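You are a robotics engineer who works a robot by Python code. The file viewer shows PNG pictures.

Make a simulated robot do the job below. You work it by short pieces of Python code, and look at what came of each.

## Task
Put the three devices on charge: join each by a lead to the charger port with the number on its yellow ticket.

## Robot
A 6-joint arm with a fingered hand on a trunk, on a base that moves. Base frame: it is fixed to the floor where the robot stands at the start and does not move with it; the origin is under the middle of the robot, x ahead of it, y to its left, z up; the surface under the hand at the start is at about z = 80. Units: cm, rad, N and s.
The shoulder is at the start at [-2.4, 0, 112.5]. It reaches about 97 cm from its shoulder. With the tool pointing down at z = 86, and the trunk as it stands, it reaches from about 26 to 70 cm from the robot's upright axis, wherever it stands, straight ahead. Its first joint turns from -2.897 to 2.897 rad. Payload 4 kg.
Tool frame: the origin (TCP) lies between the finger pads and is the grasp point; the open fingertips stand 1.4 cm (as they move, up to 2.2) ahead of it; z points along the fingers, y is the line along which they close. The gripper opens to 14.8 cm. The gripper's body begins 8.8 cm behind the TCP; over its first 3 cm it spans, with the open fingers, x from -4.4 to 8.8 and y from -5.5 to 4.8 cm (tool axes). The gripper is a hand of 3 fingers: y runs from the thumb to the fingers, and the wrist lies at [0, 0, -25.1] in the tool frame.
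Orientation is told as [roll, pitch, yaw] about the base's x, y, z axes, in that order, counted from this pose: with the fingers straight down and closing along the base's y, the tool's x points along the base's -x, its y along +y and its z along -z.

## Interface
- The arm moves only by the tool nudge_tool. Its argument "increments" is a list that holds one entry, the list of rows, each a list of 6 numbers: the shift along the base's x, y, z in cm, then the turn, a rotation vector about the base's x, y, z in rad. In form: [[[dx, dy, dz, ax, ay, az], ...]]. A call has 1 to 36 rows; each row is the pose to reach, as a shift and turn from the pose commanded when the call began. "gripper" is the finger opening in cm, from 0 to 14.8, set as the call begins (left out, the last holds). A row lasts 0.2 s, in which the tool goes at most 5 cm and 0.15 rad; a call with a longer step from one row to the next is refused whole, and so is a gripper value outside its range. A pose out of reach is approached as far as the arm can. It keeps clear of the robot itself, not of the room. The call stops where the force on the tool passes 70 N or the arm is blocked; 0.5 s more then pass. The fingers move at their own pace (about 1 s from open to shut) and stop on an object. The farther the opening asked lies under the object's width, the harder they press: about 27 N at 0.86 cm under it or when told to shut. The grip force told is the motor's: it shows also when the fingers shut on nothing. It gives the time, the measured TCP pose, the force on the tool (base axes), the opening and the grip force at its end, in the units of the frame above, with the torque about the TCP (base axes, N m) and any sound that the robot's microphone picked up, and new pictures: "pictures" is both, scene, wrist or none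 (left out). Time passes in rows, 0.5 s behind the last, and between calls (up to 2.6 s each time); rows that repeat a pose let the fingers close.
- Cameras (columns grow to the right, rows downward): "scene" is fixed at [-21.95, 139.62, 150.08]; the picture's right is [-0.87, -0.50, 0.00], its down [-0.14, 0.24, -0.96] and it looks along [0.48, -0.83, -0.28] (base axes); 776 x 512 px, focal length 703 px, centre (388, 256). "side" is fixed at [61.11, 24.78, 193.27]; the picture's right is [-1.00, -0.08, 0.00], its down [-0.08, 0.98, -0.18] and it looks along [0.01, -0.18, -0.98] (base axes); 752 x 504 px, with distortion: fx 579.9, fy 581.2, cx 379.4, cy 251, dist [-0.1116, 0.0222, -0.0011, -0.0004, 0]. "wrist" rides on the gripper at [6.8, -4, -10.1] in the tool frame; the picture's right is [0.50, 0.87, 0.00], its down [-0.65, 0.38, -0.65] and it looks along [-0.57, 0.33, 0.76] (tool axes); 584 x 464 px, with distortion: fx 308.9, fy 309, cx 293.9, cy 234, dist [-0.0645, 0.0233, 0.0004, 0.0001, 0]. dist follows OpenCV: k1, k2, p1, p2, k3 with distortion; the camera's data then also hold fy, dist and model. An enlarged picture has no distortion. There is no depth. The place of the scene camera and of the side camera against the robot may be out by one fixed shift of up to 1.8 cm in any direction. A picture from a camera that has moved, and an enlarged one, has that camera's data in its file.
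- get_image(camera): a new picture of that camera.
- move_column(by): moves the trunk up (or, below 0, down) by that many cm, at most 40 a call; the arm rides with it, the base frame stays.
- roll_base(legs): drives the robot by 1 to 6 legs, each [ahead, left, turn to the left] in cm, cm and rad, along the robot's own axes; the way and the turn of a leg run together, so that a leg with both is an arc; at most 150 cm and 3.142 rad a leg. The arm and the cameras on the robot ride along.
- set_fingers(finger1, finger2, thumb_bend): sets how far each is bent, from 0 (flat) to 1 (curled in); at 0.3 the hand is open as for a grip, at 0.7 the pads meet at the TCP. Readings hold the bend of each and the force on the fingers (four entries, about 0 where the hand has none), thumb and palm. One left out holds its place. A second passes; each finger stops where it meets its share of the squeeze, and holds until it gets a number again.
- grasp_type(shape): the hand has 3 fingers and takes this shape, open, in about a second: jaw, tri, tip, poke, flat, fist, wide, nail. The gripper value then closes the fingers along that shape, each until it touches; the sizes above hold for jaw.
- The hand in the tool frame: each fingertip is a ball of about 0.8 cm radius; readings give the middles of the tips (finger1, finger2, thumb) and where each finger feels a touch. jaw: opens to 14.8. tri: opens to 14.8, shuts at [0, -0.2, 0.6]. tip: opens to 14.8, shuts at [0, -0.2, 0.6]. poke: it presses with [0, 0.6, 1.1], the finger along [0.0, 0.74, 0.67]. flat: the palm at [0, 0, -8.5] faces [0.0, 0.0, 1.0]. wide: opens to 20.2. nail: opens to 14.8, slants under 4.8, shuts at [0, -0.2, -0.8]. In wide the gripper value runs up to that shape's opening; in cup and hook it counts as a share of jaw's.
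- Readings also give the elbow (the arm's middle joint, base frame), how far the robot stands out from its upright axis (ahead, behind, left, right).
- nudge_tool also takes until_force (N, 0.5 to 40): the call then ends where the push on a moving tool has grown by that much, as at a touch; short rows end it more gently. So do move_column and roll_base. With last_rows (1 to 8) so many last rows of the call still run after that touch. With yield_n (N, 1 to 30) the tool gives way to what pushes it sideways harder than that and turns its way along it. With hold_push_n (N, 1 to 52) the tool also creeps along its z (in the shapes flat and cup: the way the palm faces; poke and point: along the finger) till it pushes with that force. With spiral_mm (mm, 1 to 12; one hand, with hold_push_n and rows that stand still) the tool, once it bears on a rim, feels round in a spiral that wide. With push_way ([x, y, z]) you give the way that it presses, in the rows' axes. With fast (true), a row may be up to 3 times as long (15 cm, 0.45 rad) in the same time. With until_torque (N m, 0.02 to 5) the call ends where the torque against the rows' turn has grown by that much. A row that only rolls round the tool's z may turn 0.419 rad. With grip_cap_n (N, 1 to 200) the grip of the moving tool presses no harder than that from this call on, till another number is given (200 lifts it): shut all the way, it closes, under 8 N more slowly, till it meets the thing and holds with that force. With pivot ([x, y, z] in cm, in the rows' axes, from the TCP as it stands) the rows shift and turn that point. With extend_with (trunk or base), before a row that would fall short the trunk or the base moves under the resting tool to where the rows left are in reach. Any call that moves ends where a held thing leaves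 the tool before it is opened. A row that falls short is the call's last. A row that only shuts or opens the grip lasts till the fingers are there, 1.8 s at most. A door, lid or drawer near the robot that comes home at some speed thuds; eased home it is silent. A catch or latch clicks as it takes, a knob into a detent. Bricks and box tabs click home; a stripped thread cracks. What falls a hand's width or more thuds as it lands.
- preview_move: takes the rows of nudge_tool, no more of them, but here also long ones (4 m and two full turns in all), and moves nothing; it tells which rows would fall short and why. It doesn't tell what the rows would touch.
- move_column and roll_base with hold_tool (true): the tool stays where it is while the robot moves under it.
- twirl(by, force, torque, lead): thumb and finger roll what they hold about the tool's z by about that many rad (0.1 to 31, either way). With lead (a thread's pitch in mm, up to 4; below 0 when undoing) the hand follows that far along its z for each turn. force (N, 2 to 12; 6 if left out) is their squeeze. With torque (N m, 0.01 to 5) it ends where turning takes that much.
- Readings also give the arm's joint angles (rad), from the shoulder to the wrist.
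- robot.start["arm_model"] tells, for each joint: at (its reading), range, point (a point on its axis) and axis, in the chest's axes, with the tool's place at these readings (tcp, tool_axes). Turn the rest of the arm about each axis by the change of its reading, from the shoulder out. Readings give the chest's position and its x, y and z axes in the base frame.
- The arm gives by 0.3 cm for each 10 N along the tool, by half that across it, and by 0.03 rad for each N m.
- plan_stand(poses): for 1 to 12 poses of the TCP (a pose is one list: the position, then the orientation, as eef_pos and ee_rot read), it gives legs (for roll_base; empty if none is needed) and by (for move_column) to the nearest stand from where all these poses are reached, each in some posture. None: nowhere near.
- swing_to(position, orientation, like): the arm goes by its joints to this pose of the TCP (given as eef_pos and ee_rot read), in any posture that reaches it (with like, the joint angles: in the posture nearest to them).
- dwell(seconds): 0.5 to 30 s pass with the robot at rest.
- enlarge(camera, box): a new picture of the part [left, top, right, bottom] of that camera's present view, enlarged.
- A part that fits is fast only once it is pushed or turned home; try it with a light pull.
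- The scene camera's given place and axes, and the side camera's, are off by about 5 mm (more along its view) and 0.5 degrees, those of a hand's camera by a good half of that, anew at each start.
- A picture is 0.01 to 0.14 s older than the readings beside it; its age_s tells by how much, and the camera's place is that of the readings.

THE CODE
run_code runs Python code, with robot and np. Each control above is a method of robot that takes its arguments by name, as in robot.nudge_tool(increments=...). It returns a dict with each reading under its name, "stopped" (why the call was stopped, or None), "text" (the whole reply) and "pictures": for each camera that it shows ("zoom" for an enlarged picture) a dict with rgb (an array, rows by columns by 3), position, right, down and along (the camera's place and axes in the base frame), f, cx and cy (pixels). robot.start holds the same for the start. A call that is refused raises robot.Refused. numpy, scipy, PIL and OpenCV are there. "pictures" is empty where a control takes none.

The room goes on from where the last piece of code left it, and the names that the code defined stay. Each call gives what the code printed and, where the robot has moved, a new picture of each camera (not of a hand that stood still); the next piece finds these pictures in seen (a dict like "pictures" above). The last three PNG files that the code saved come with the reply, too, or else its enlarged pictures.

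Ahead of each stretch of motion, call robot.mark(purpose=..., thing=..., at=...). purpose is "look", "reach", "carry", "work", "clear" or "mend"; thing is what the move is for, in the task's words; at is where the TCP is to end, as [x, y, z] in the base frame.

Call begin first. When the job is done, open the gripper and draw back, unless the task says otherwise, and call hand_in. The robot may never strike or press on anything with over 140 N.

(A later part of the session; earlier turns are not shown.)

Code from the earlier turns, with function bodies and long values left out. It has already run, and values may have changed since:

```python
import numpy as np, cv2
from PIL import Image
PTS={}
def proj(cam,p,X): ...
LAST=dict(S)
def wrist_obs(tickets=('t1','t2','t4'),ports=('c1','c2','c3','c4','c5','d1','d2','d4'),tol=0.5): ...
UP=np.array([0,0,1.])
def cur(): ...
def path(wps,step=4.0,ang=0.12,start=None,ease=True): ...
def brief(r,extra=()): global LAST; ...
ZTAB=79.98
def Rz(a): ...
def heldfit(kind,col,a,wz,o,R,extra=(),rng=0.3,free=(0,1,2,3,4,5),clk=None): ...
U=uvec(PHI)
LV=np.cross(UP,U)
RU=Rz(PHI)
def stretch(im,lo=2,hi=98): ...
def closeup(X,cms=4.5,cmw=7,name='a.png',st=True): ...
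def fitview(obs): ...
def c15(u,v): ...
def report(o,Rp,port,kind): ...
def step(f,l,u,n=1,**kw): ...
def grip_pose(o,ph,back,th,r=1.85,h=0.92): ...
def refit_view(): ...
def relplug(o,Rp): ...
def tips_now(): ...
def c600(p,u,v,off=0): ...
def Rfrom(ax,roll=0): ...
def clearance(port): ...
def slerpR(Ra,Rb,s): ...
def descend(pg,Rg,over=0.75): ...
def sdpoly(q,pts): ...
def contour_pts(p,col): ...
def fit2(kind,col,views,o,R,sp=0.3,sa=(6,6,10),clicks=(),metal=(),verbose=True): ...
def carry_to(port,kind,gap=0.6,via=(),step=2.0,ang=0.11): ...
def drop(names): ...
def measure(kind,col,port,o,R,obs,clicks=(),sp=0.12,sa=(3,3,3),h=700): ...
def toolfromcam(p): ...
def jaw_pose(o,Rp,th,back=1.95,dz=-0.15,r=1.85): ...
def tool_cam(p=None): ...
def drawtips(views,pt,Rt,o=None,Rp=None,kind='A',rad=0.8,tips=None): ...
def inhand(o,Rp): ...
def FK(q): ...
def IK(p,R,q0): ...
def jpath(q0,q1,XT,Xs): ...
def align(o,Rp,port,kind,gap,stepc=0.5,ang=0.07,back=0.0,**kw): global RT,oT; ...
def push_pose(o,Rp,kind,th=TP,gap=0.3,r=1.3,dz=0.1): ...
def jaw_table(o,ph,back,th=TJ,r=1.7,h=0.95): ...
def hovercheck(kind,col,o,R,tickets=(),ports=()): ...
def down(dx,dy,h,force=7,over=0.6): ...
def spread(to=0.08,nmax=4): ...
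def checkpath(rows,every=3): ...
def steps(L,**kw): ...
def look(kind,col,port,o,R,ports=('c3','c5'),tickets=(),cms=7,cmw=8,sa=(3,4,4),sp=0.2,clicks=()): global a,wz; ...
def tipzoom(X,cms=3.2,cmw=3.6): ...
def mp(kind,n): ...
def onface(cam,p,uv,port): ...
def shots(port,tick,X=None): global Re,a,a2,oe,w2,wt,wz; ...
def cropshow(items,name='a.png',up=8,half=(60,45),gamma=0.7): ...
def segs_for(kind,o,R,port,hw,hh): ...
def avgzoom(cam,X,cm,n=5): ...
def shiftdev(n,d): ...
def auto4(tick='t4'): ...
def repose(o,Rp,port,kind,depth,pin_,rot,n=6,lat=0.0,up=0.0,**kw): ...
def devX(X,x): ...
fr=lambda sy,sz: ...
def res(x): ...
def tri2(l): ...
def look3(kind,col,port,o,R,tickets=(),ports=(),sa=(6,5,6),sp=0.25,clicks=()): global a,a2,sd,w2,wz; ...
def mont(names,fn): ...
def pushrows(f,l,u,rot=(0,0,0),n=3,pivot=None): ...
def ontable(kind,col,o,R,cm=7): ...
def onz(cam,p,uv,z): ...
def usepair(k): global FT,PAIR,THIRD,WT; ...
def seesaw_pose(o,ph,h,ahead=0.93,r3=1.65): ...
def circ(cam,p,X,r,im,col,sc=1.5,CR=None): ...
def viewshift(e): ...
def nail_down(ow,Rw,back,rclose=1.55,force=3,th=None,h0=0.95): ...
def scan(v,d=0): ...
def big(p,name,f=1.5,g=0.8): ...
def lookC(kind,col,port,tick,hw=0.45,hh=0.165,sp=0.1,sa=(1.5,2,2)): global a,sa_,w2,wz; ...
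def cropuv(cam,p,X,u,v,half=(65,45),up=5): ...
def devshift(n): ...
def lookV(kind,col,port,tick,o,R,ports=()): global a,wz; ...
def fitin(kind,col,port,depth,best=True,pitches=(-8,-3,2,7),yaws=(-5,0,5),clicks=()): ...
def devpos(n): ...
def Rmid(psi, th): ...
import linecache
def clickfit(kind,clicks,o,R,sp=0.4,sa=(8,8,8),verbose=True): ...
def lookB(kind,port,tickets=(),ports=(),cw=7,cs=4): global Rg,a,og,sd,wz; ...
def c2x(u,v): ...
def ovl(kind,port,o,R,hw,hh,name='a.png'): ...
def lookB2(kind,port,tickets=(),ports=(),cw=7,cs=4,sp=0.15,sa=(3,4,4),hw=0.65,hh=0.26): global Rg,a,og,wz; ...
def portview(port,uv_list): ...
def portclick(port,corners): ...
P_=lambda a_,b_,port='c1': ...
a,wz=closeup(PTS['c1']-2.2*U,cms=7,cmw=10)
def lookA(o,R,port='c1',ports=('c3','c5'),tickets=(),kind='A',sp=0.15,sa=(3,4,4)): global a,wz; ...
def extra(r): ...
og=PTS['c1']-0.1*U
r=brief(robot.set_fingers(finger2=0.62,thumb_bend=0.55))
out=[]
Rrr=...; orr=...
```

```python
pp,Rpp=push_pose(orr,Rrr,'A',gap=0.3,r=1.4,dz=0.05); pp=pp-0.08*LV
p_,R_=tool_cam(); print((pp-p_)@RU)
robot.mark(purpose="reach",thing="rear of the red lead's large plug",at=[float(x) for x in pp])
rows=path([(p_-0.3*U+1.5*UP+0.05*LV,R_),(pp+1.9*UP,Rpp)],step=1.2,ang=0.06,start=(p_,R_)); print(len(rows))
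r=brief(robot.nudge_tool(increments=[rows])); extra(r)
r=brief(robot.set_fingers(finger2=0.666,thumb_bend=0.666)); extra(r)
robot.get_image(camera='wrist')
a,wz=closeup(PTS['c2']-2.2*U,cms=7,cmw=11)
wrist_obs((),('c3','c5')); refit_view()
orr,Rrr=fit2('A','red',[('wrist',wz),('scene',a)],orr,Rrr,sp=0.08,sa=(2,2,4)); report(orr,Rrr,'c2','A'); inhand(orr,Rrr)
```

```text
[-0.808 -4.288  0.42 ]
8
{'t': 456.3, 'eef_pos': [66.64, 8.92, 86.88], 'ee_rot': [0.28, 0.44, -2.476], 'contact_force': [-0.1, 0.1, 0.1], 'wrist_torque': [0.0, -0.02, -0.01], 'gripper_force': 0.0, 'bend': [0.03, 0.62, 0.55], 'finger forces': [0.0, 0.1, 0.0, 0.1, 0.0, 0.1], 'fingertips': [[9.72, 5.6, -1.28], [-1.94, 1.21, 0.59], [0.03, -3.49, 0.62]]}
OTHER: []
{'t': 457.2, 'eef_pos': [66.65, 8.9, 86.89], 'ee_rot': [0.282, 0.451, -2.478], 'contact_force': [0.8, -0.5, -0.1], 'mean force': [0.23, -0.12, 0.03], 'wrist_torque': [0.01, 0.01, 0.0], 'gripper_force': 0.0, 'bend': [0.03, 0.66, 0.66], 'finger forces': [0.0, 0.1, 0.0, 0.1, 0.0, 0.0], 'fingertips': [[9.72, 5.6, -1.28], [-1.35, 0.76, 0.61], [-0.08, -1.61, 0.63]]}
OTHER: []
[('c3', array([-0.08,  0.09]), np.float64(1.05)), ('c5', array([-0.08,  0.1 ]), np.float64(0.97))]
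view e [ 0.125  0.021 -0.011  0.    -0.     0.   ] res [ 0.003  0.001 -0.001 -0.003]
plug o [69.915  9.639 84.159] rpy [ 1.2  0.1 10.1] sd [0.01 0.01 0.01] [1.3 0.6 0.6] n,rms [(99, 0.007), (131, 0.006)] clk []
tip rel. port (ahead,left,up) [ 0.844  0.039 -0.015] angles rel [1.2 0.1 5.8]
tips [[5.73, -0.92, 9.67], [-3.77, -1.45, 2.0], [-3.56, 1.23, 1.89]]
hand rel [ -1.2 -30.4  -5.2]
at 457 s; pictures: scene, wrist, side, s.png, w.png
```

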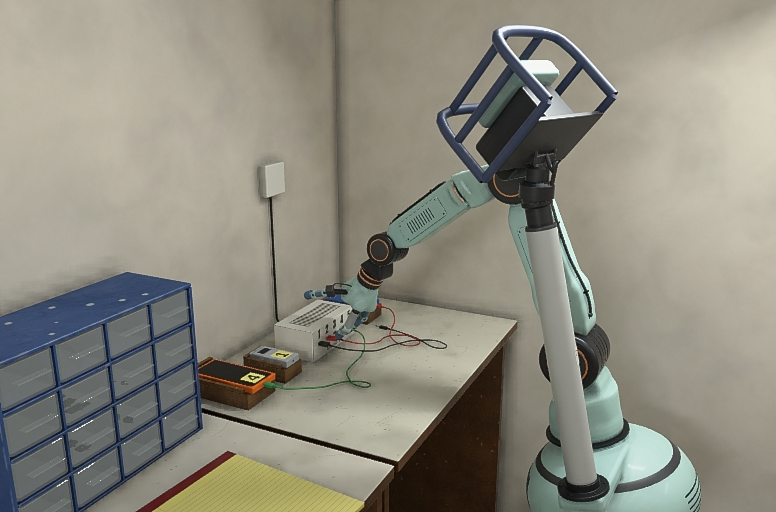

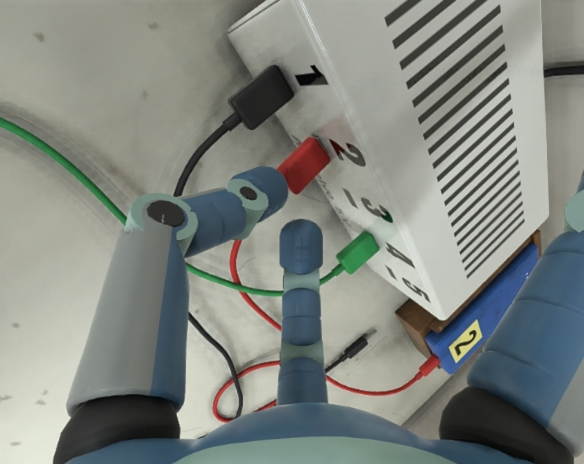

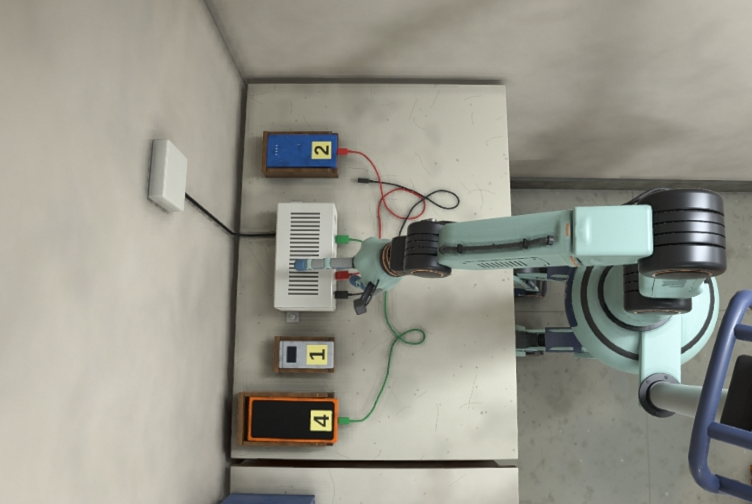

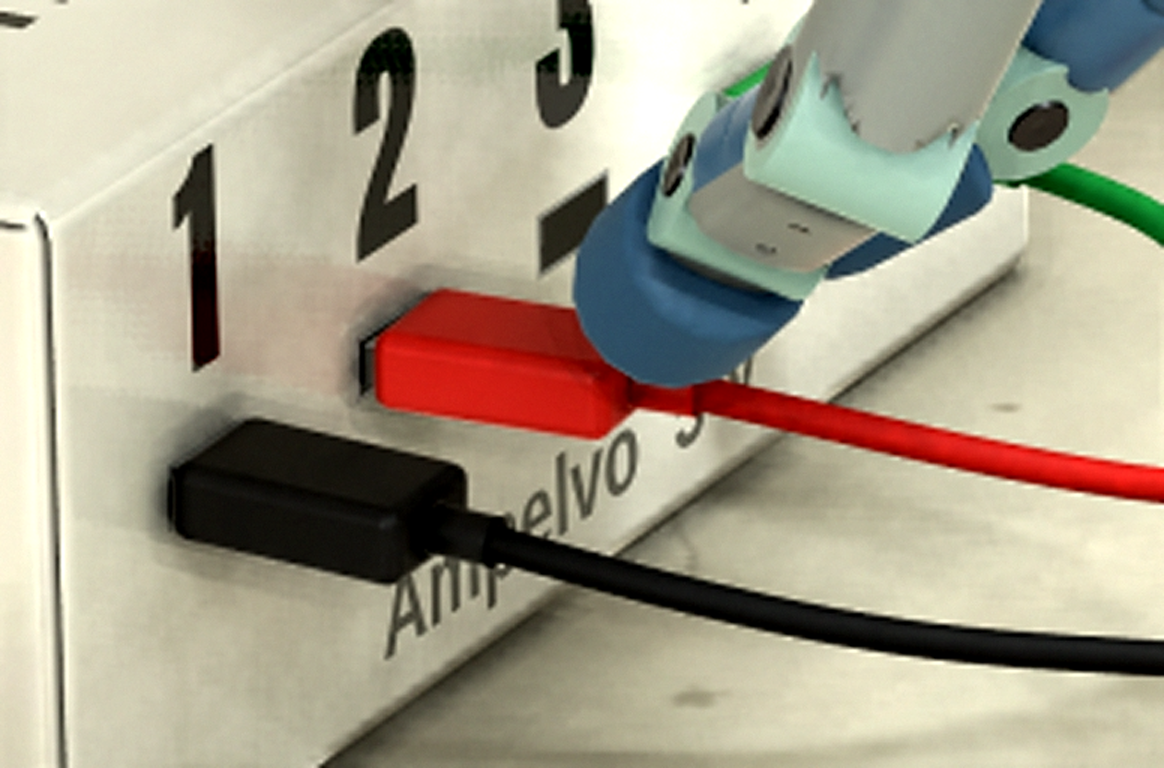

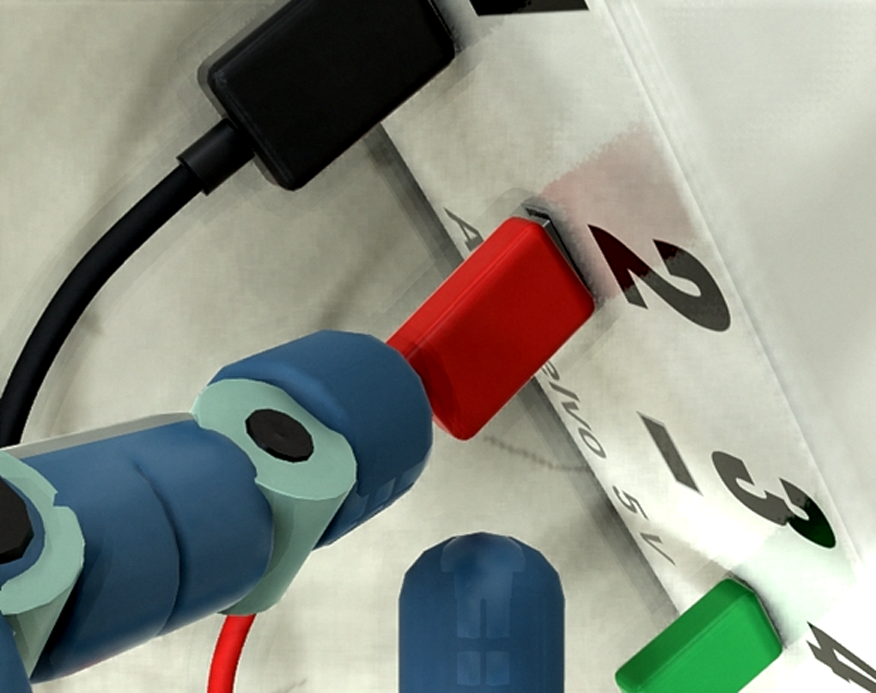

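```python
robot.mark(purpose="work",thing="press the red lead's large plug flush in port 2",at=[float(x) for x in pp+1.0*U+0.3*LV])
L=[(0,0.03,-0.5),(0,0.07,-1.3),(0.05,0.08,-1.8),(0.22,0.1,-1.92),(0.42,0.14,-1.92),(0.58,0.22,-1.92),(0.72,0.32,-1.92),(0.86,0.4,-1.92),(1.0,0.44,-1.92),(1.14,0.44,-1.92),(1.26,0.44,-1.92)]
r=steps(L); extra(r)
robot.get_image(camera='wrist')
a,wz=closeup(PTS['c2']-2.2*U,cms=7,cmw=9)
wrist_obs((),('c3','c5')); refit_view()
orr,Rrr=fit2('A','red',[('wrist',wz),('scene',a)],PTS['c2']-0.03*U,RU,sp=0.1,sa=(3,4,5)); report(orr,Rrr,'c2','A'); inhand(orr,Rrr)
```

```text
{'t': 459.9, 'eef_pos': [67.59, 9.51, 84.94], 'ee_rot': [0.28, 0.452, -2.478], 'contact_force': [-1.5, -1.0, -0.5], 'wrist_torque': [-0.01, 0.04, -0.02], 'gripper_force': 1.7, 'bend': [0.03, 0.66, 0.66], 'finger forces': [0.1, 2.0, 0.1, 0.1, 1.7, 0.1], 'fingertips': [[9.72, 5.6, -1.28], [-0.98, 1.26, 0.6], [-0.08, -1.61, 0.63]], 'touch': [None, [-0.69, 0.62, 0.58], [-0.24, -1.02, 0.61]]}
OTHER: []
[('c3', array([-0.17,  0.1 ]), np.float64(0.96)), ('c5', array([-0.16,  0.12]), np.float64(0.9))]
view e [ 0.201 -0.02   0.014  0.001 -0.     0.001] res [ 0.006  0.003 -0.002 -0.005]
plug o [69.91   9.668 84.158] rpy [-0.7 -0.4  7.9] sd [0.02 0.02 0.02] [1.6 1.4 1.3] n,rms [(81, 0.007), (70, 0.005)] clk []
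tip rel. port (ahead,left,up) [ 0.843  0.034 -0.008] angles rel [-0.7 -0.4  3.6]
tips [[7.07, -0.52, 7.64], [-2.01, -1.45, 0.32], [-2.39, 1.52, 0.02]]
touch [[-2.04, -0.75, 0.32], [-2.3, 0.92, 0.1]]
hand rel [  1.1 -29.7  -4. ]
at 460 s; pictures: scene, wrist, side, s.png, w.png
```

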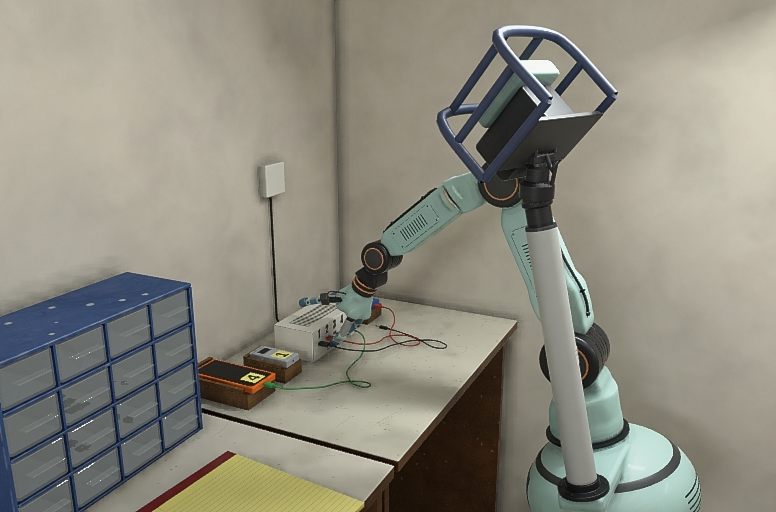

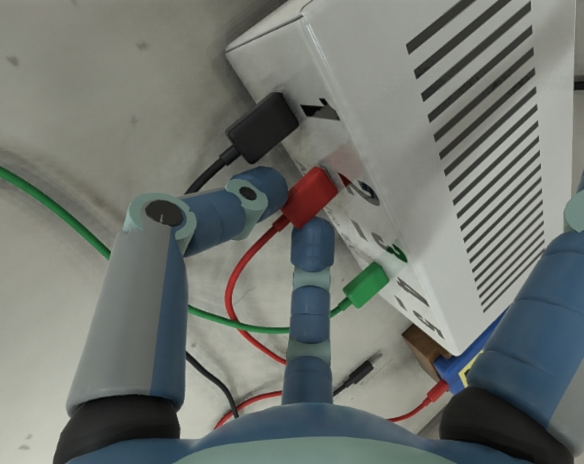

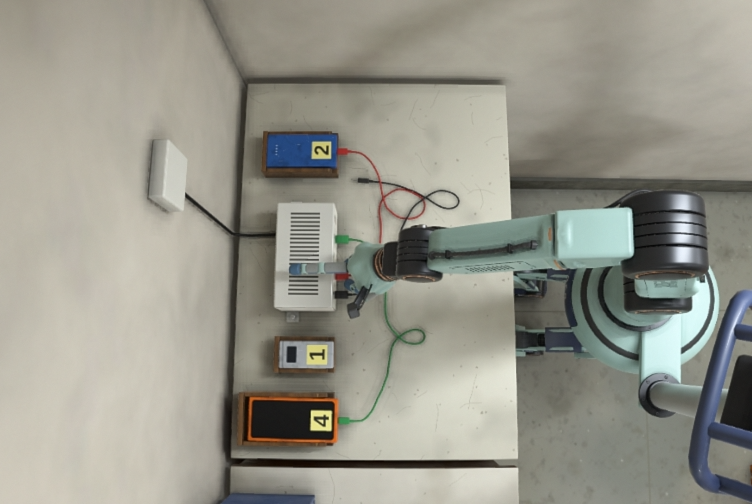

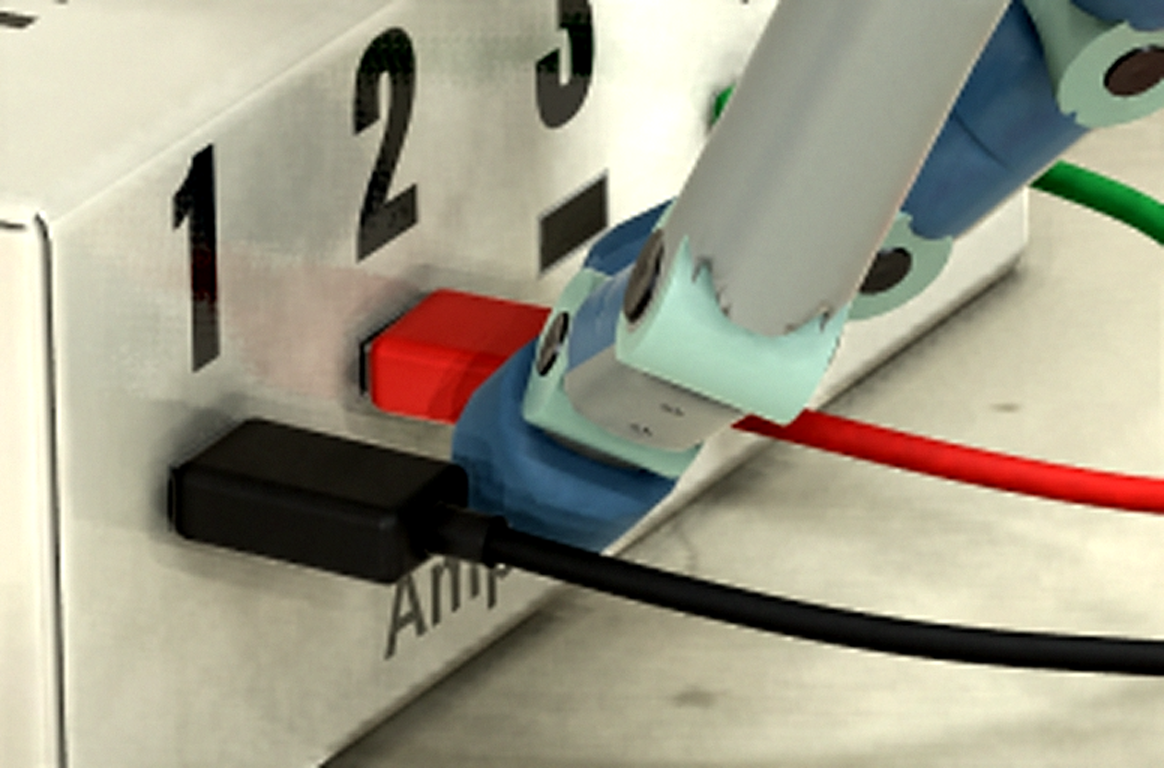

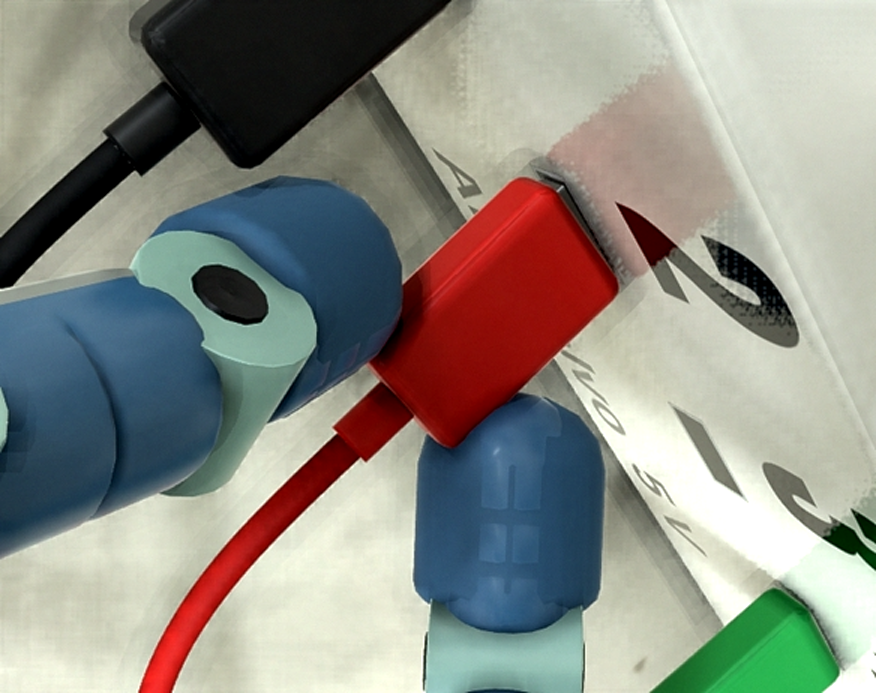

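```python
robot.mark(purpose="mend",thing="press the red lead's large plug flush in port 2",at=[float(x) for x in pp+1.0*U+0.3*LV])
r=steps([(-0.35,-0.03,0),(-0.85,-0.1,-0.02),(-1.2,-0.15,-0.03),(-1.3,-0.15,-0.03)]); extra(r)
r=brief(robot.set_fingers(finger2=0.69,thumb_bend=0.688)); extra(r)
robot.get_image(camera='wrist')
a,wz=closeup(PTS['c2']-2.2*U,cms=7,cmw=9)
wrist_obs((),('c3','c5')); refit_view()
orr,Rrr=fit2('A','red',[('wrist',wz),('scene',a)],orr,Rrr,sp=0.1,sa=(3,4,5)); report(orr,Rrr,'c2','A'); inhand(orr,Rrr)
```

```text
{'t': 461.1, 'eef_pos': [67.23, 9.19, 84.97], 'ee_rot': [0.28, 0.452, -2.478], 'contact_force': [0.2, -0.7, 0.4], 'wrist_torque': [-0.01, -0.03, 0.0], 'gripper_force': 0.0, 'bend': [0.03, 0.66, 0.65], 'finger forces': [0.0, 0.0, 0.0, 0.0, 0.1, 0.0], 'fingertips': [[9.72, 5.6, -1.28], [-1.21, 0.86, 0.58], [-0.08, -1.61, 0.63]], 'stopped': 'stopped in row 4: the held thing left the tool; the commanded pose is now the measured one'}
  >> stopped in row 4: the held thing left the tool; the commanded pose is now the measured one
OTHER: [('stopped in row 4', 'the held thing left the tool; the commanded pose is now the measured one')]
{'t': 462.4, 'eef_pos': [67.0, 9.18, 85.0], 'ee_rot': [0.281, 0.449, -2.478], 'contact_force': [-4.6, -0.2, -0.2], 'mean force': [-3.51, 0.67, -0.09], 'wrist_torque': [-0.01, 0.03, 0.02], 'gripper_force': 1.8, 'bend': [0.03, 0.69, 0.67], 'finger forces': [0.0, 1.1, 0.0, 0.1, 2.5, 0.0], 'fingertips': [[9.72, 5.6, -1.28], [-0.93, 0.35, 0.61], [0.01, -1.23, 0.58]], 'touch': [None, [-0.37, 0.57, 0.84], [0.44, -0.89, 0.88]]}
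OTHER: []
[('c3', array([-0.12,  0.23]), np.float64(0.98)), ('c5', array([-0.11,  0.22]), np.float64(0.92))]
view e [ 0.216  0.112 -0.028  0.001 -0.     0.   ] res [ 0.006 -0.004 -0.003 -0.001]
plug o [69.97   9.686 84.128] rpy [-0.7 -4.   4.5] sd [0.01 0.01 0.01] [1.5 0.8 0.8] n,rms [(129, 0.007), (118, 0.005)] clk []
tip rel. port (ahead,left,up) [ 0.904 -0.005  0.019] angles rel [-0.7 -4.   0.3]
tips [[6.62, -0.29, 7.19], [-3.2, -0.95, 0.29], [-3.19, 0.89, 0.35]]
touch [[-2.57, -0.86, 0.35], [-2.57, 0.81, 0.32]]
hand rel [  0.8 -26.   -0.6]
at 463 s; pictures: scene, wrist, side, s.png, w.png
```

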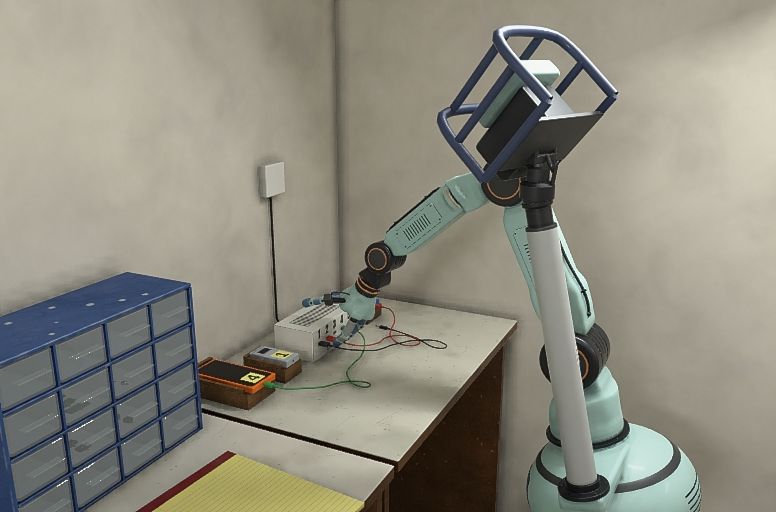

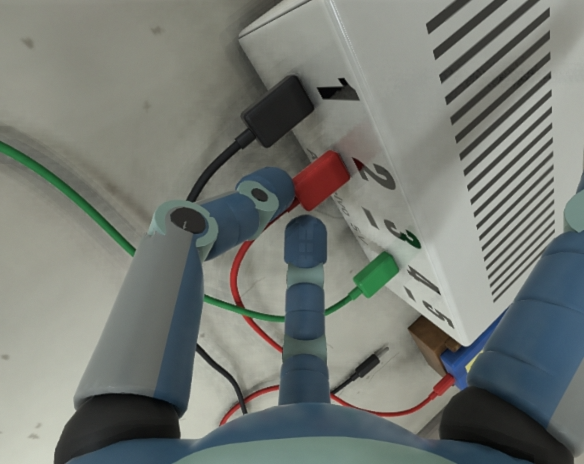

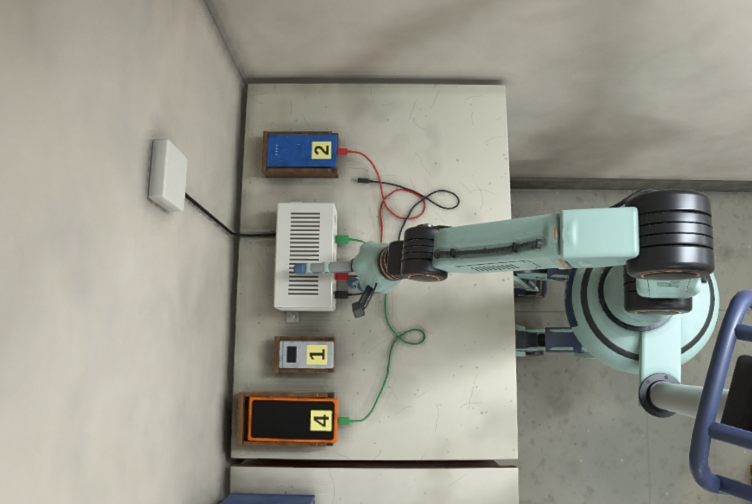

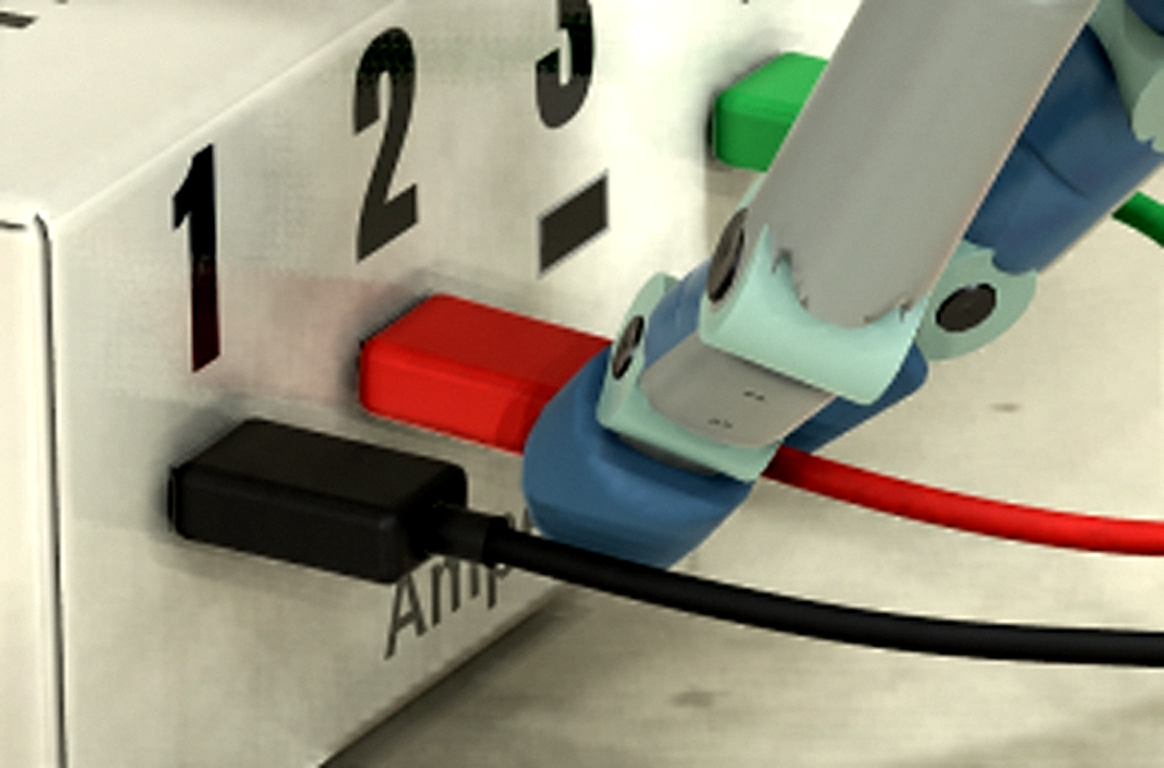

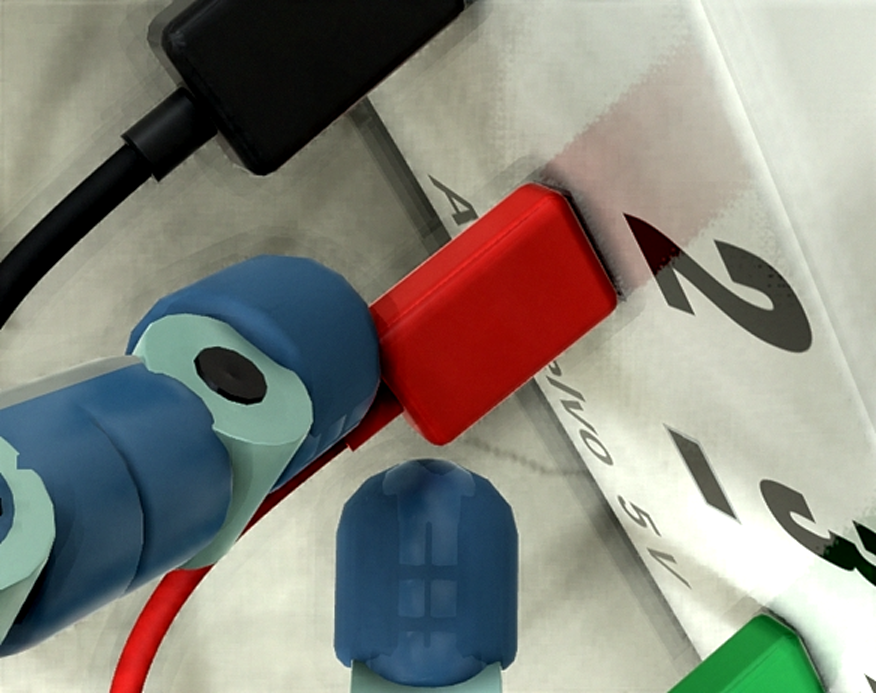

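```python
robot.mark(purpose="work",thing="press the red lead's large plug flush in port 2",at=[float(x) for x in np.array(LAST['eef_pos'])+0.3*U])
r=steps([(0.17,0,0.06),(0.35,0,0.1)]); extra(r)
robot.mark(purpose="clear",thing="red lead's large plug",at=[float(x) for x in np.array(LAST['eef_pos'])])
r=brief(robot.set_fingers(finger2=0.64,thumb_bend=0.635)); extra(r)
robot.get_image(camera='wrist')
a,wz=closeup(PTS['c2']-2.2*U,cms=7,cmw=11)
wrist_obs((),('c3','c5')); refit_view()
orr,Rrr=fit2('A','red',[('wrist',wz),('scene',a)],PTS['c2'],RU,sp=0.1,sa=(3,4,5)); report(orr,Rrr,'c2','A'); inhand(orr,Rrr)
o9,R9=fit2('A','black',[('wrist',wz),('scene',a)],PTS['c1'],RU,sp=0.1,sa=(3,4,5)); report(o9,R9,'c1','A')
```

```text
{'t': 463.6, 'eef_pos': [67.04, 9.43, 85.01], 'ee_rot': [0.28, 0.449, -2.478], 'contact_force': [-8.8, 0.8, 0.7], 'wrist_torque': [0.06, 0.05, 0.04], 'gripper_force': 4.6, 'bend': [0.03, 0.69, 0.68], 'finger forces': [0.0, 2.4, 0.0, 0.0, 5.9, 0.0], 'fingertips': [[9.72, 5.6, -1.28], [-0.93, 0.42, 0.48], [0.02, -1.14, 0.57]], 'touch': [None, [-0.25, 0.46, 0.73], [0.37, -0.82, 0.74]]}
OTHER: []
{'t': 464.6, 'eef_pos': [67.38, 9.36, 84.95], 'ee_rot': [0.28, 0.449, -2.476], 'contact_force': [0.0, 0.6, -0.8], 'mean force': [-2.65, 0.18, 0.08], 'wrist_torque': [0.02, 0.02, 0.0], 'gripper_force': 0.1, 'bend': [0.03, 0.64, 0.63], 'finger forces': [0.0, 0.0, 0.0, 0.0, 0.1, 0.0], 'fingertips': [[9.72, 5.6, -1.28], [-1.76, 0.96, 0.46], [-0.02, -2.01, 0.67]]}
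OTHER: []
[('c3', array([-0.08,  0.  ]), np.float64(1.03)), ('c5', array([-0.07,  0.02]), np.float64(0.93))]
view e [ 0.074 -0.056  0.003  0.     0.     0.   ] res [ 0.003  0.004 -0.002 -0.004]
plug o [70.017  9.674 84.15 ] rpy [ 0.3 -0.2  3.9] sd [0.01 0.01 0.01] [1.5 0.8 0.7] n,rms [(117, 0.01), (107, 0.006)] clk []
tip rel. port (ahead,left,up) [ 0.953 -0.031 -0.019] angles rel [ 0.3 -0.2 -0.4]
tips [[6.62, -0.04, 7.57], [-3.13, -1.88, -0.03], [-3.04, 1.56, -0.21]]
hand rel [ -0.3 -29.8   0.7]
plug o [69.741 13.28  84.147] rpy [ 2.  -1.7  5.6] sd [0.01 0.02 0.01] [1.3 0.5 0.6] n,rms [(77, 0.015), (165, 0.007)] clk []
tip rel. port (ahead,left,up) [ 0.947  0.014 -0.003] angles rel [ 2.  -1.7  1.3]
at 465 s; pictures: scene, wrist, side, s.png, w.png
```

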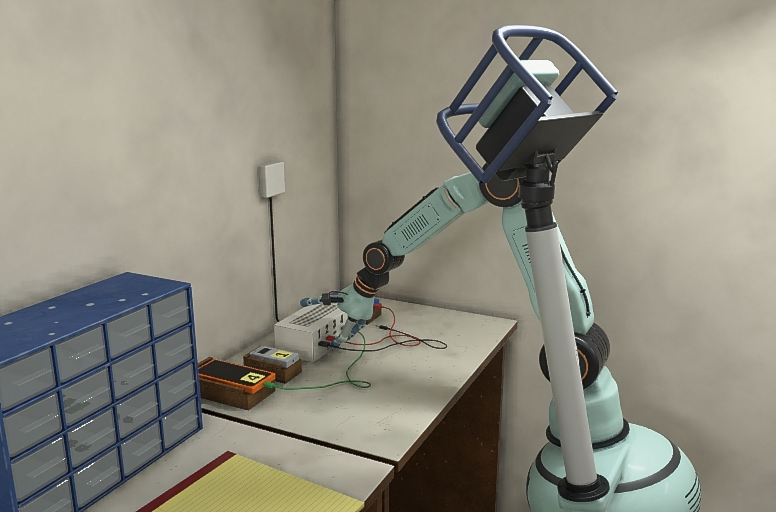

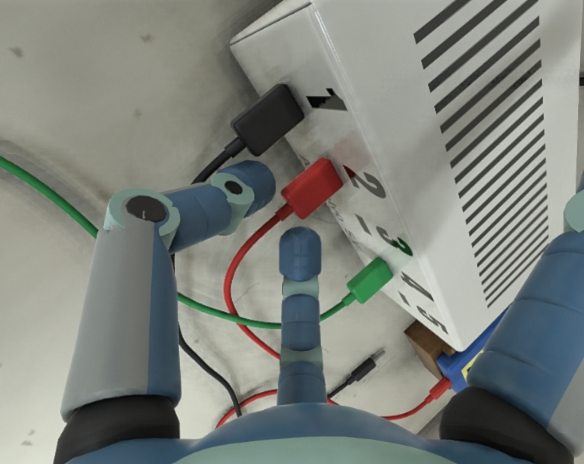

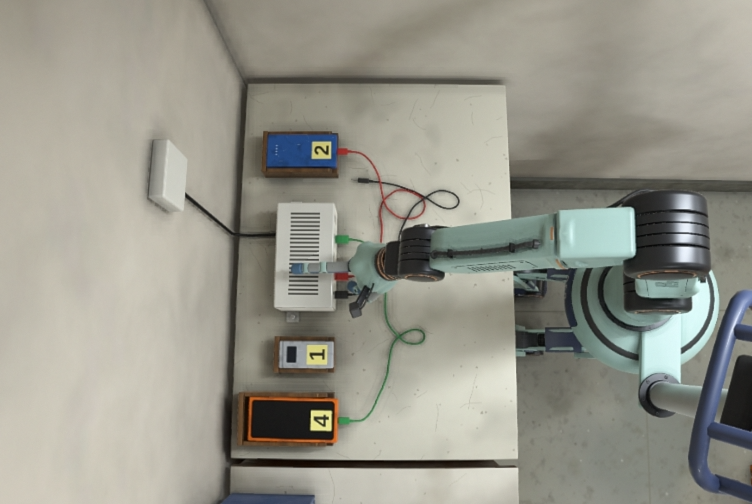

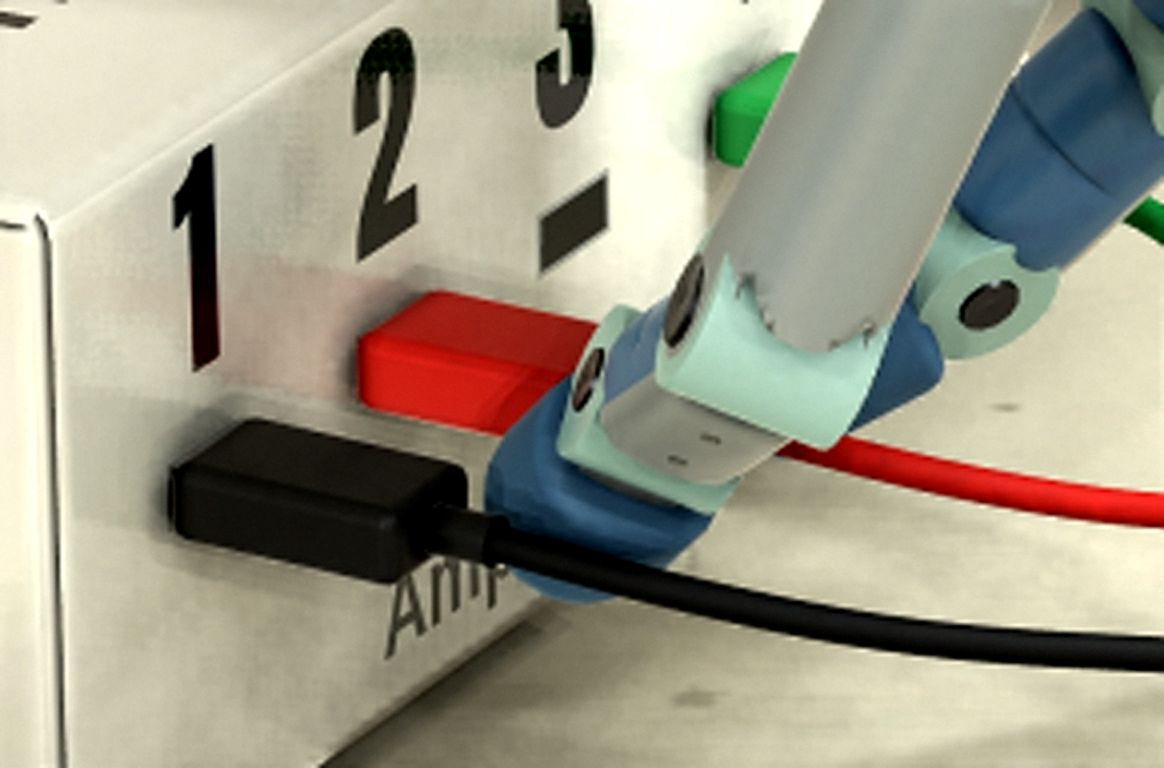

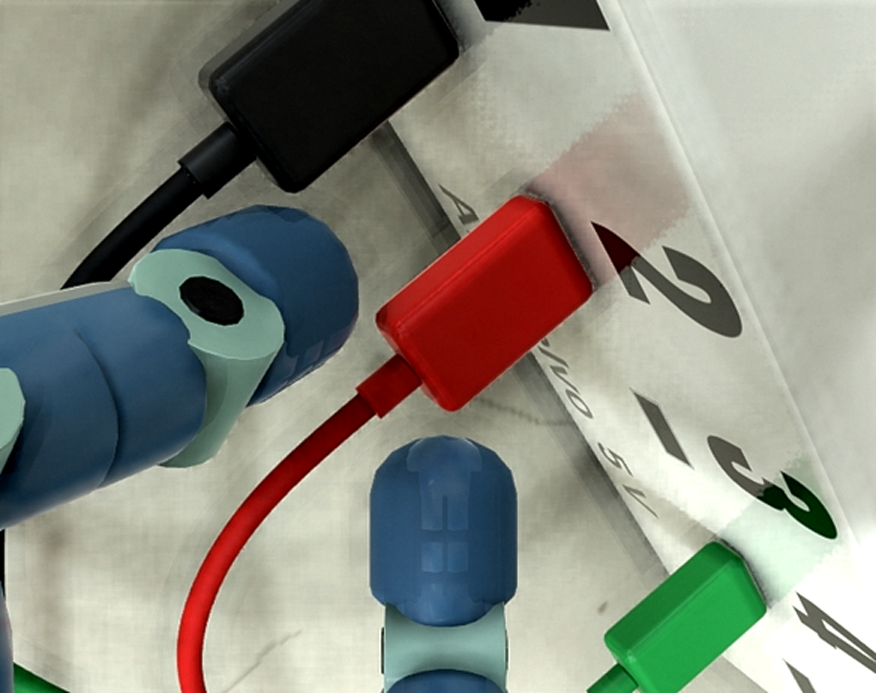

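```python
ks=sorted([int(k[4:]) for k in linecache.cache if k.startswith('code') and k[4:].isdigit()]); print(ks[-60:])
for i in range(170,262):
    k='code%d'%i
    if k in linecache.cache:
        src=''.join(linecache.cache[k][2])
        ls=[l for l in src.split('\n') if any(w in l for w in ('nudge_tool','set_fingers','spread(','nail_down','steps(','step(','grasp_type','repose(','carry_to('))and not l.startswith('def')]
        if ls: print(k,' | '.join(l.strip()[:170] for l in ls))
```

```text
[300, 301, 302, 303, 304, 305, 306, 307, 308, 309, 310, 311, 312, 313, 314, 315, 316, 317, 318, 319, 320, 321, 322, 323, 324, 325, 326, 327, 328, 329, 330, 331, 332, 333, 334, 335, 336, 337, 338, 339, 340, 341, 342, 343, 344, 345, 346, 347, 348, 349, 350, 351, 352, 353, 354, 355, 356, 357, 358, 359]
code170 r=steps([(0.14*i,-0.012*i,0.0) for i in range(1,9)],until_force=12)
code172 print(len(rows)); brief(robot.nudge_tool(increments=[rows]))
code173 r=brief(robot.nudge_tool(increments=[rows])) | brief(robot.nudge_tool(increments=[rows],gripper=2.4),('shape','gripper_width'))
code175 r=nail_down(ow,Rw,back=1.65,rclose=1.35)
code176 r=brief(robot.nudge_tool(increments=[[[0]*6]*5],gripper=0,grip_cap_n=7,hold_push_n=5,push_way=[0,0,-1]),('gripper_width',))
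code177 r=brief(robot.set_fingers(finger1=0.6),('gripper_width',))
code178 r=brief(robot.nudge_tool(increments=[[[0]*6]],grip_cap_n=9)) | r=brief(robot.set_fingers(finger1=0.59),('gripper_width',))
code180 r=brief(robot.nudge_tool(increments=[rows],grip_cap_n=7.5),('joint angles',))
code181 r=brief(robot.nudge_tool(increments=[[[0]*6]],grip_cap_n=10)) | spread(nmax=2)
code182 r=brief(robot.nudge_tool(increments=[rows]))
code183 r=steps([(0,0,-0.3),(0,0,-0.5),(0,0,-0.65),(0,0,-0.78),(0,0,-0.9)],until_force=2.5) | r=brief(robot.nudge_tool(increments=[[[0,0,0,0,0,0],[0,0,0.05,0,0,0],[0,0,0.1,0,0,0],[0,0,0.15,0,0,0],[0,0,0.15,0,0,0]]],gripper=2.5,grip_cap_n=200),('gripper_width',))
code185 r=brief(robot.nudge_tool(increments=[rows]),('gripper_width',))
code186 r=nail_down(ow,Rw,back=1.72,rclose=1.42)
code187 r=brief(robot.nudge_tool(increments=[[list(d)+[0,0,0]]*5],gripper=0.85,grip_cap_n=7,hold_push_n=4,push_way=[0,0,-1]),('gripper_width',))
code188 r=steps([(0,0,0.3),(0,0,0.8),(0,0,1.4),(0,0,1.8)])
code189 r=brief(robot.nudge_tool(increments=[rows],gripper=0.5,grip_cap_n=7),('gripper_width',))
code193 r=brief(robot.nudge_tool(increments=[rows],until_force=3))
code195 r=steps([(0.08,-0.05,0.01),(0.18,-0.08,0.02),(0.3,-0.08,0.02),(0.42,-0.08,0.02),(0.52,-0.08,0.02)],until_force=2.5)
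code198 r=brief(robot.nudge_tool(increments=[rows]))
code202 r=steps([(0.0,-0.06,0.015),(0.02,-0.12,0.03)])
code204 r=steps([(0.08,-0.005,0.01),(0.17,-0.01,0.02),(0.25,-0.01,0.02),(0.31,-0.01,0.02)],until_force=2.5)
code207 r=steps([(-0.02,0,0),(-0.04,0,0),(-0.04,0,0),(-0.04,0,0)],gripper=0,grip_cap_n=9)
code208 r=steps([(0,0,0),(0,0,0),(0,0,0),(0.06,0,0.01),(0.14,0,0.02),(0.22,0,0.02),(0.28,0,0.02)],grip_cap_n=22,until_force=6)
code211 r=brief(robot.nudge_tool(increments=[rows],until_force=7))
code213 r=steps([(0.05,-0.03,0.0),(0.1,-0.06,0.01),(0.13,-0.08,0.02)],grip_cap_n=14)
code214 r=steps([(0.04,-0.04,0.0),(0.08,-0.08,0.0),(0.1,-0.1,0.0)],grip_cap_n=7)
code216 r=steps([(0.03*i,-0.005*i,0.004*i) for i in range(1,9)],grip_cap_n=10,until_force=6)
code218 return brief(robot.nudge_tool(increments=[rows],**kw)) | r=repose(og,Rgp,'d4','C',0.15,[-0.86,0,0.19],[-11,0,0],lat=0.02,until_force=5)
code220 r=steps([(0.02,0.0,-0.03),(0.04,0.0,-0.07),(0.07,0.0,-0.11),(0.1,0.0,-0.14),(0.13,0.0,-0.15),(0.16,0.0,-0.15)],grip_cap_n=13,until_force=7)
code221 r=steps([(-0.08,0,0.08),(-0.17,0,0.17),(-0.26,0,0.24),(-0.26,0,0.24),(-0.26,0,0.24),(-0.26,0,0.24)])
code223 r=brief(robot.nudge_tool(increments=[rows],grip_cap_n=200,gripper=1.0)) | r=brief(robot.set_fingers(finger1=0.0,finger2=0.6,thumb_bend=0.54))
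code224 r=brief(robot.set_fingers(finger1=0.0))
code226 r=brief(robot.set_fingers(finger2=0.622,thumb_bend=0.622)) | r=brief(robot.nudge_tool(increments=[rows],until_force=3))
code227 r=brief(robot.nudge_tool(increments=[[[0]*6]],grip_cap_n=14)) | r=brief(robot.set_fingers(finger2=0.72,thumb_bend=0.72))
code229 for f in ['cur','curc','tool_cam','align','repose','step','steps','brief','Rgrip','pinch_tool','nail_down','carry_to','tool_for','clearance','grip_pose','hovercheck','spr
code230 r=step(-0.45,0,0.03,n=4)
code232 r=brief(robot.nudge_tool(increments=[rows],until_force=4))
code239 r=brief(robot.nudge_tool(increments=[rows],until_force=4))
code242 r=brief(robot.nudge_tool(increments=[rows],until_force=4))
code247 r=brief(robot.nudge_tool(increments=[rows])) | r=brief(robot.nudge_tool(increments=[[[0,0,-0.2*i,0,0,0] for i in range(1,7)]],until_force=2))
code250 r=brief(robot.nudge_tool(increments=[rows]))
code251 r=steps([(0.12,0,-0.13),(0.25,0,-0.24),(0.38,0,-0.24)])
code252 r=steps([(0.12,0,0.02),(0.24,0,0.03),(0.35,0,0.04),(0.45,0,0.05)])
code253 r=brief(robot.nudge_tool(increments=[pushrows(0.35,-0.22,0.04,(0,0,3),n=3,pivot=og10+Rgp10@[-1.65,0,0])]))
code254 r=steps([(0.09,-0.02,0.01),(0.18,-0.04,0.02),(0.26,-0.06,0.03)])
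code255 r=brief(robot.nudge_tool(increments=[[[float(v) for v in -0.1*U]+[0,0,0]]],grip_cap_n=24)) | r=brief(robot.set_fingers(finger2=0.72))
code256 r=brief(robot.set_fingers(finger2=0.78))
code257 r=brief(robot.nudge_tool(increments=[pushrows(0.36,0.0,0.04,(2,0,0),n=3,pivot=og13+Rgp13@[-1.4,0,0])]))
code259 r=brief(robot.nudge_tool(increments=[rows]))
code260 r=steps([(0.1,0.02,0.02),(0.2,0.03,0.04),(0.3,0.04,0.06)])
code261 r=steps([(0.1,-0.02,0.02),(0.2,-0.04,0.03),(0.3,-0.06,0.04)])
at 465 s; pictures: none, as the robot has not moved
```

```python
BLK=52
oJ=np.array([67.7,-10.4,ZTAB+0.43]); RJ=Rz(np.radians(5))
s_=avgzoom('side',oJ-1.0*U,16,n=3); big(s_,'b.png',1.5)
c_=avgzoom('scene',PTS['d1']-0.5*U,5,n=5); big(c_,'s.png',1.5)
w_=avgzoom('wrist',oJ-0.5*U,8,n=2); big(w_,'w.png',1.5)
print(proj('scene',c_,PTS['d1'])*1.5)
```

```text
[[536.993 373.992]]
at 465 s; pictures: b.png, s.png, w.png
```

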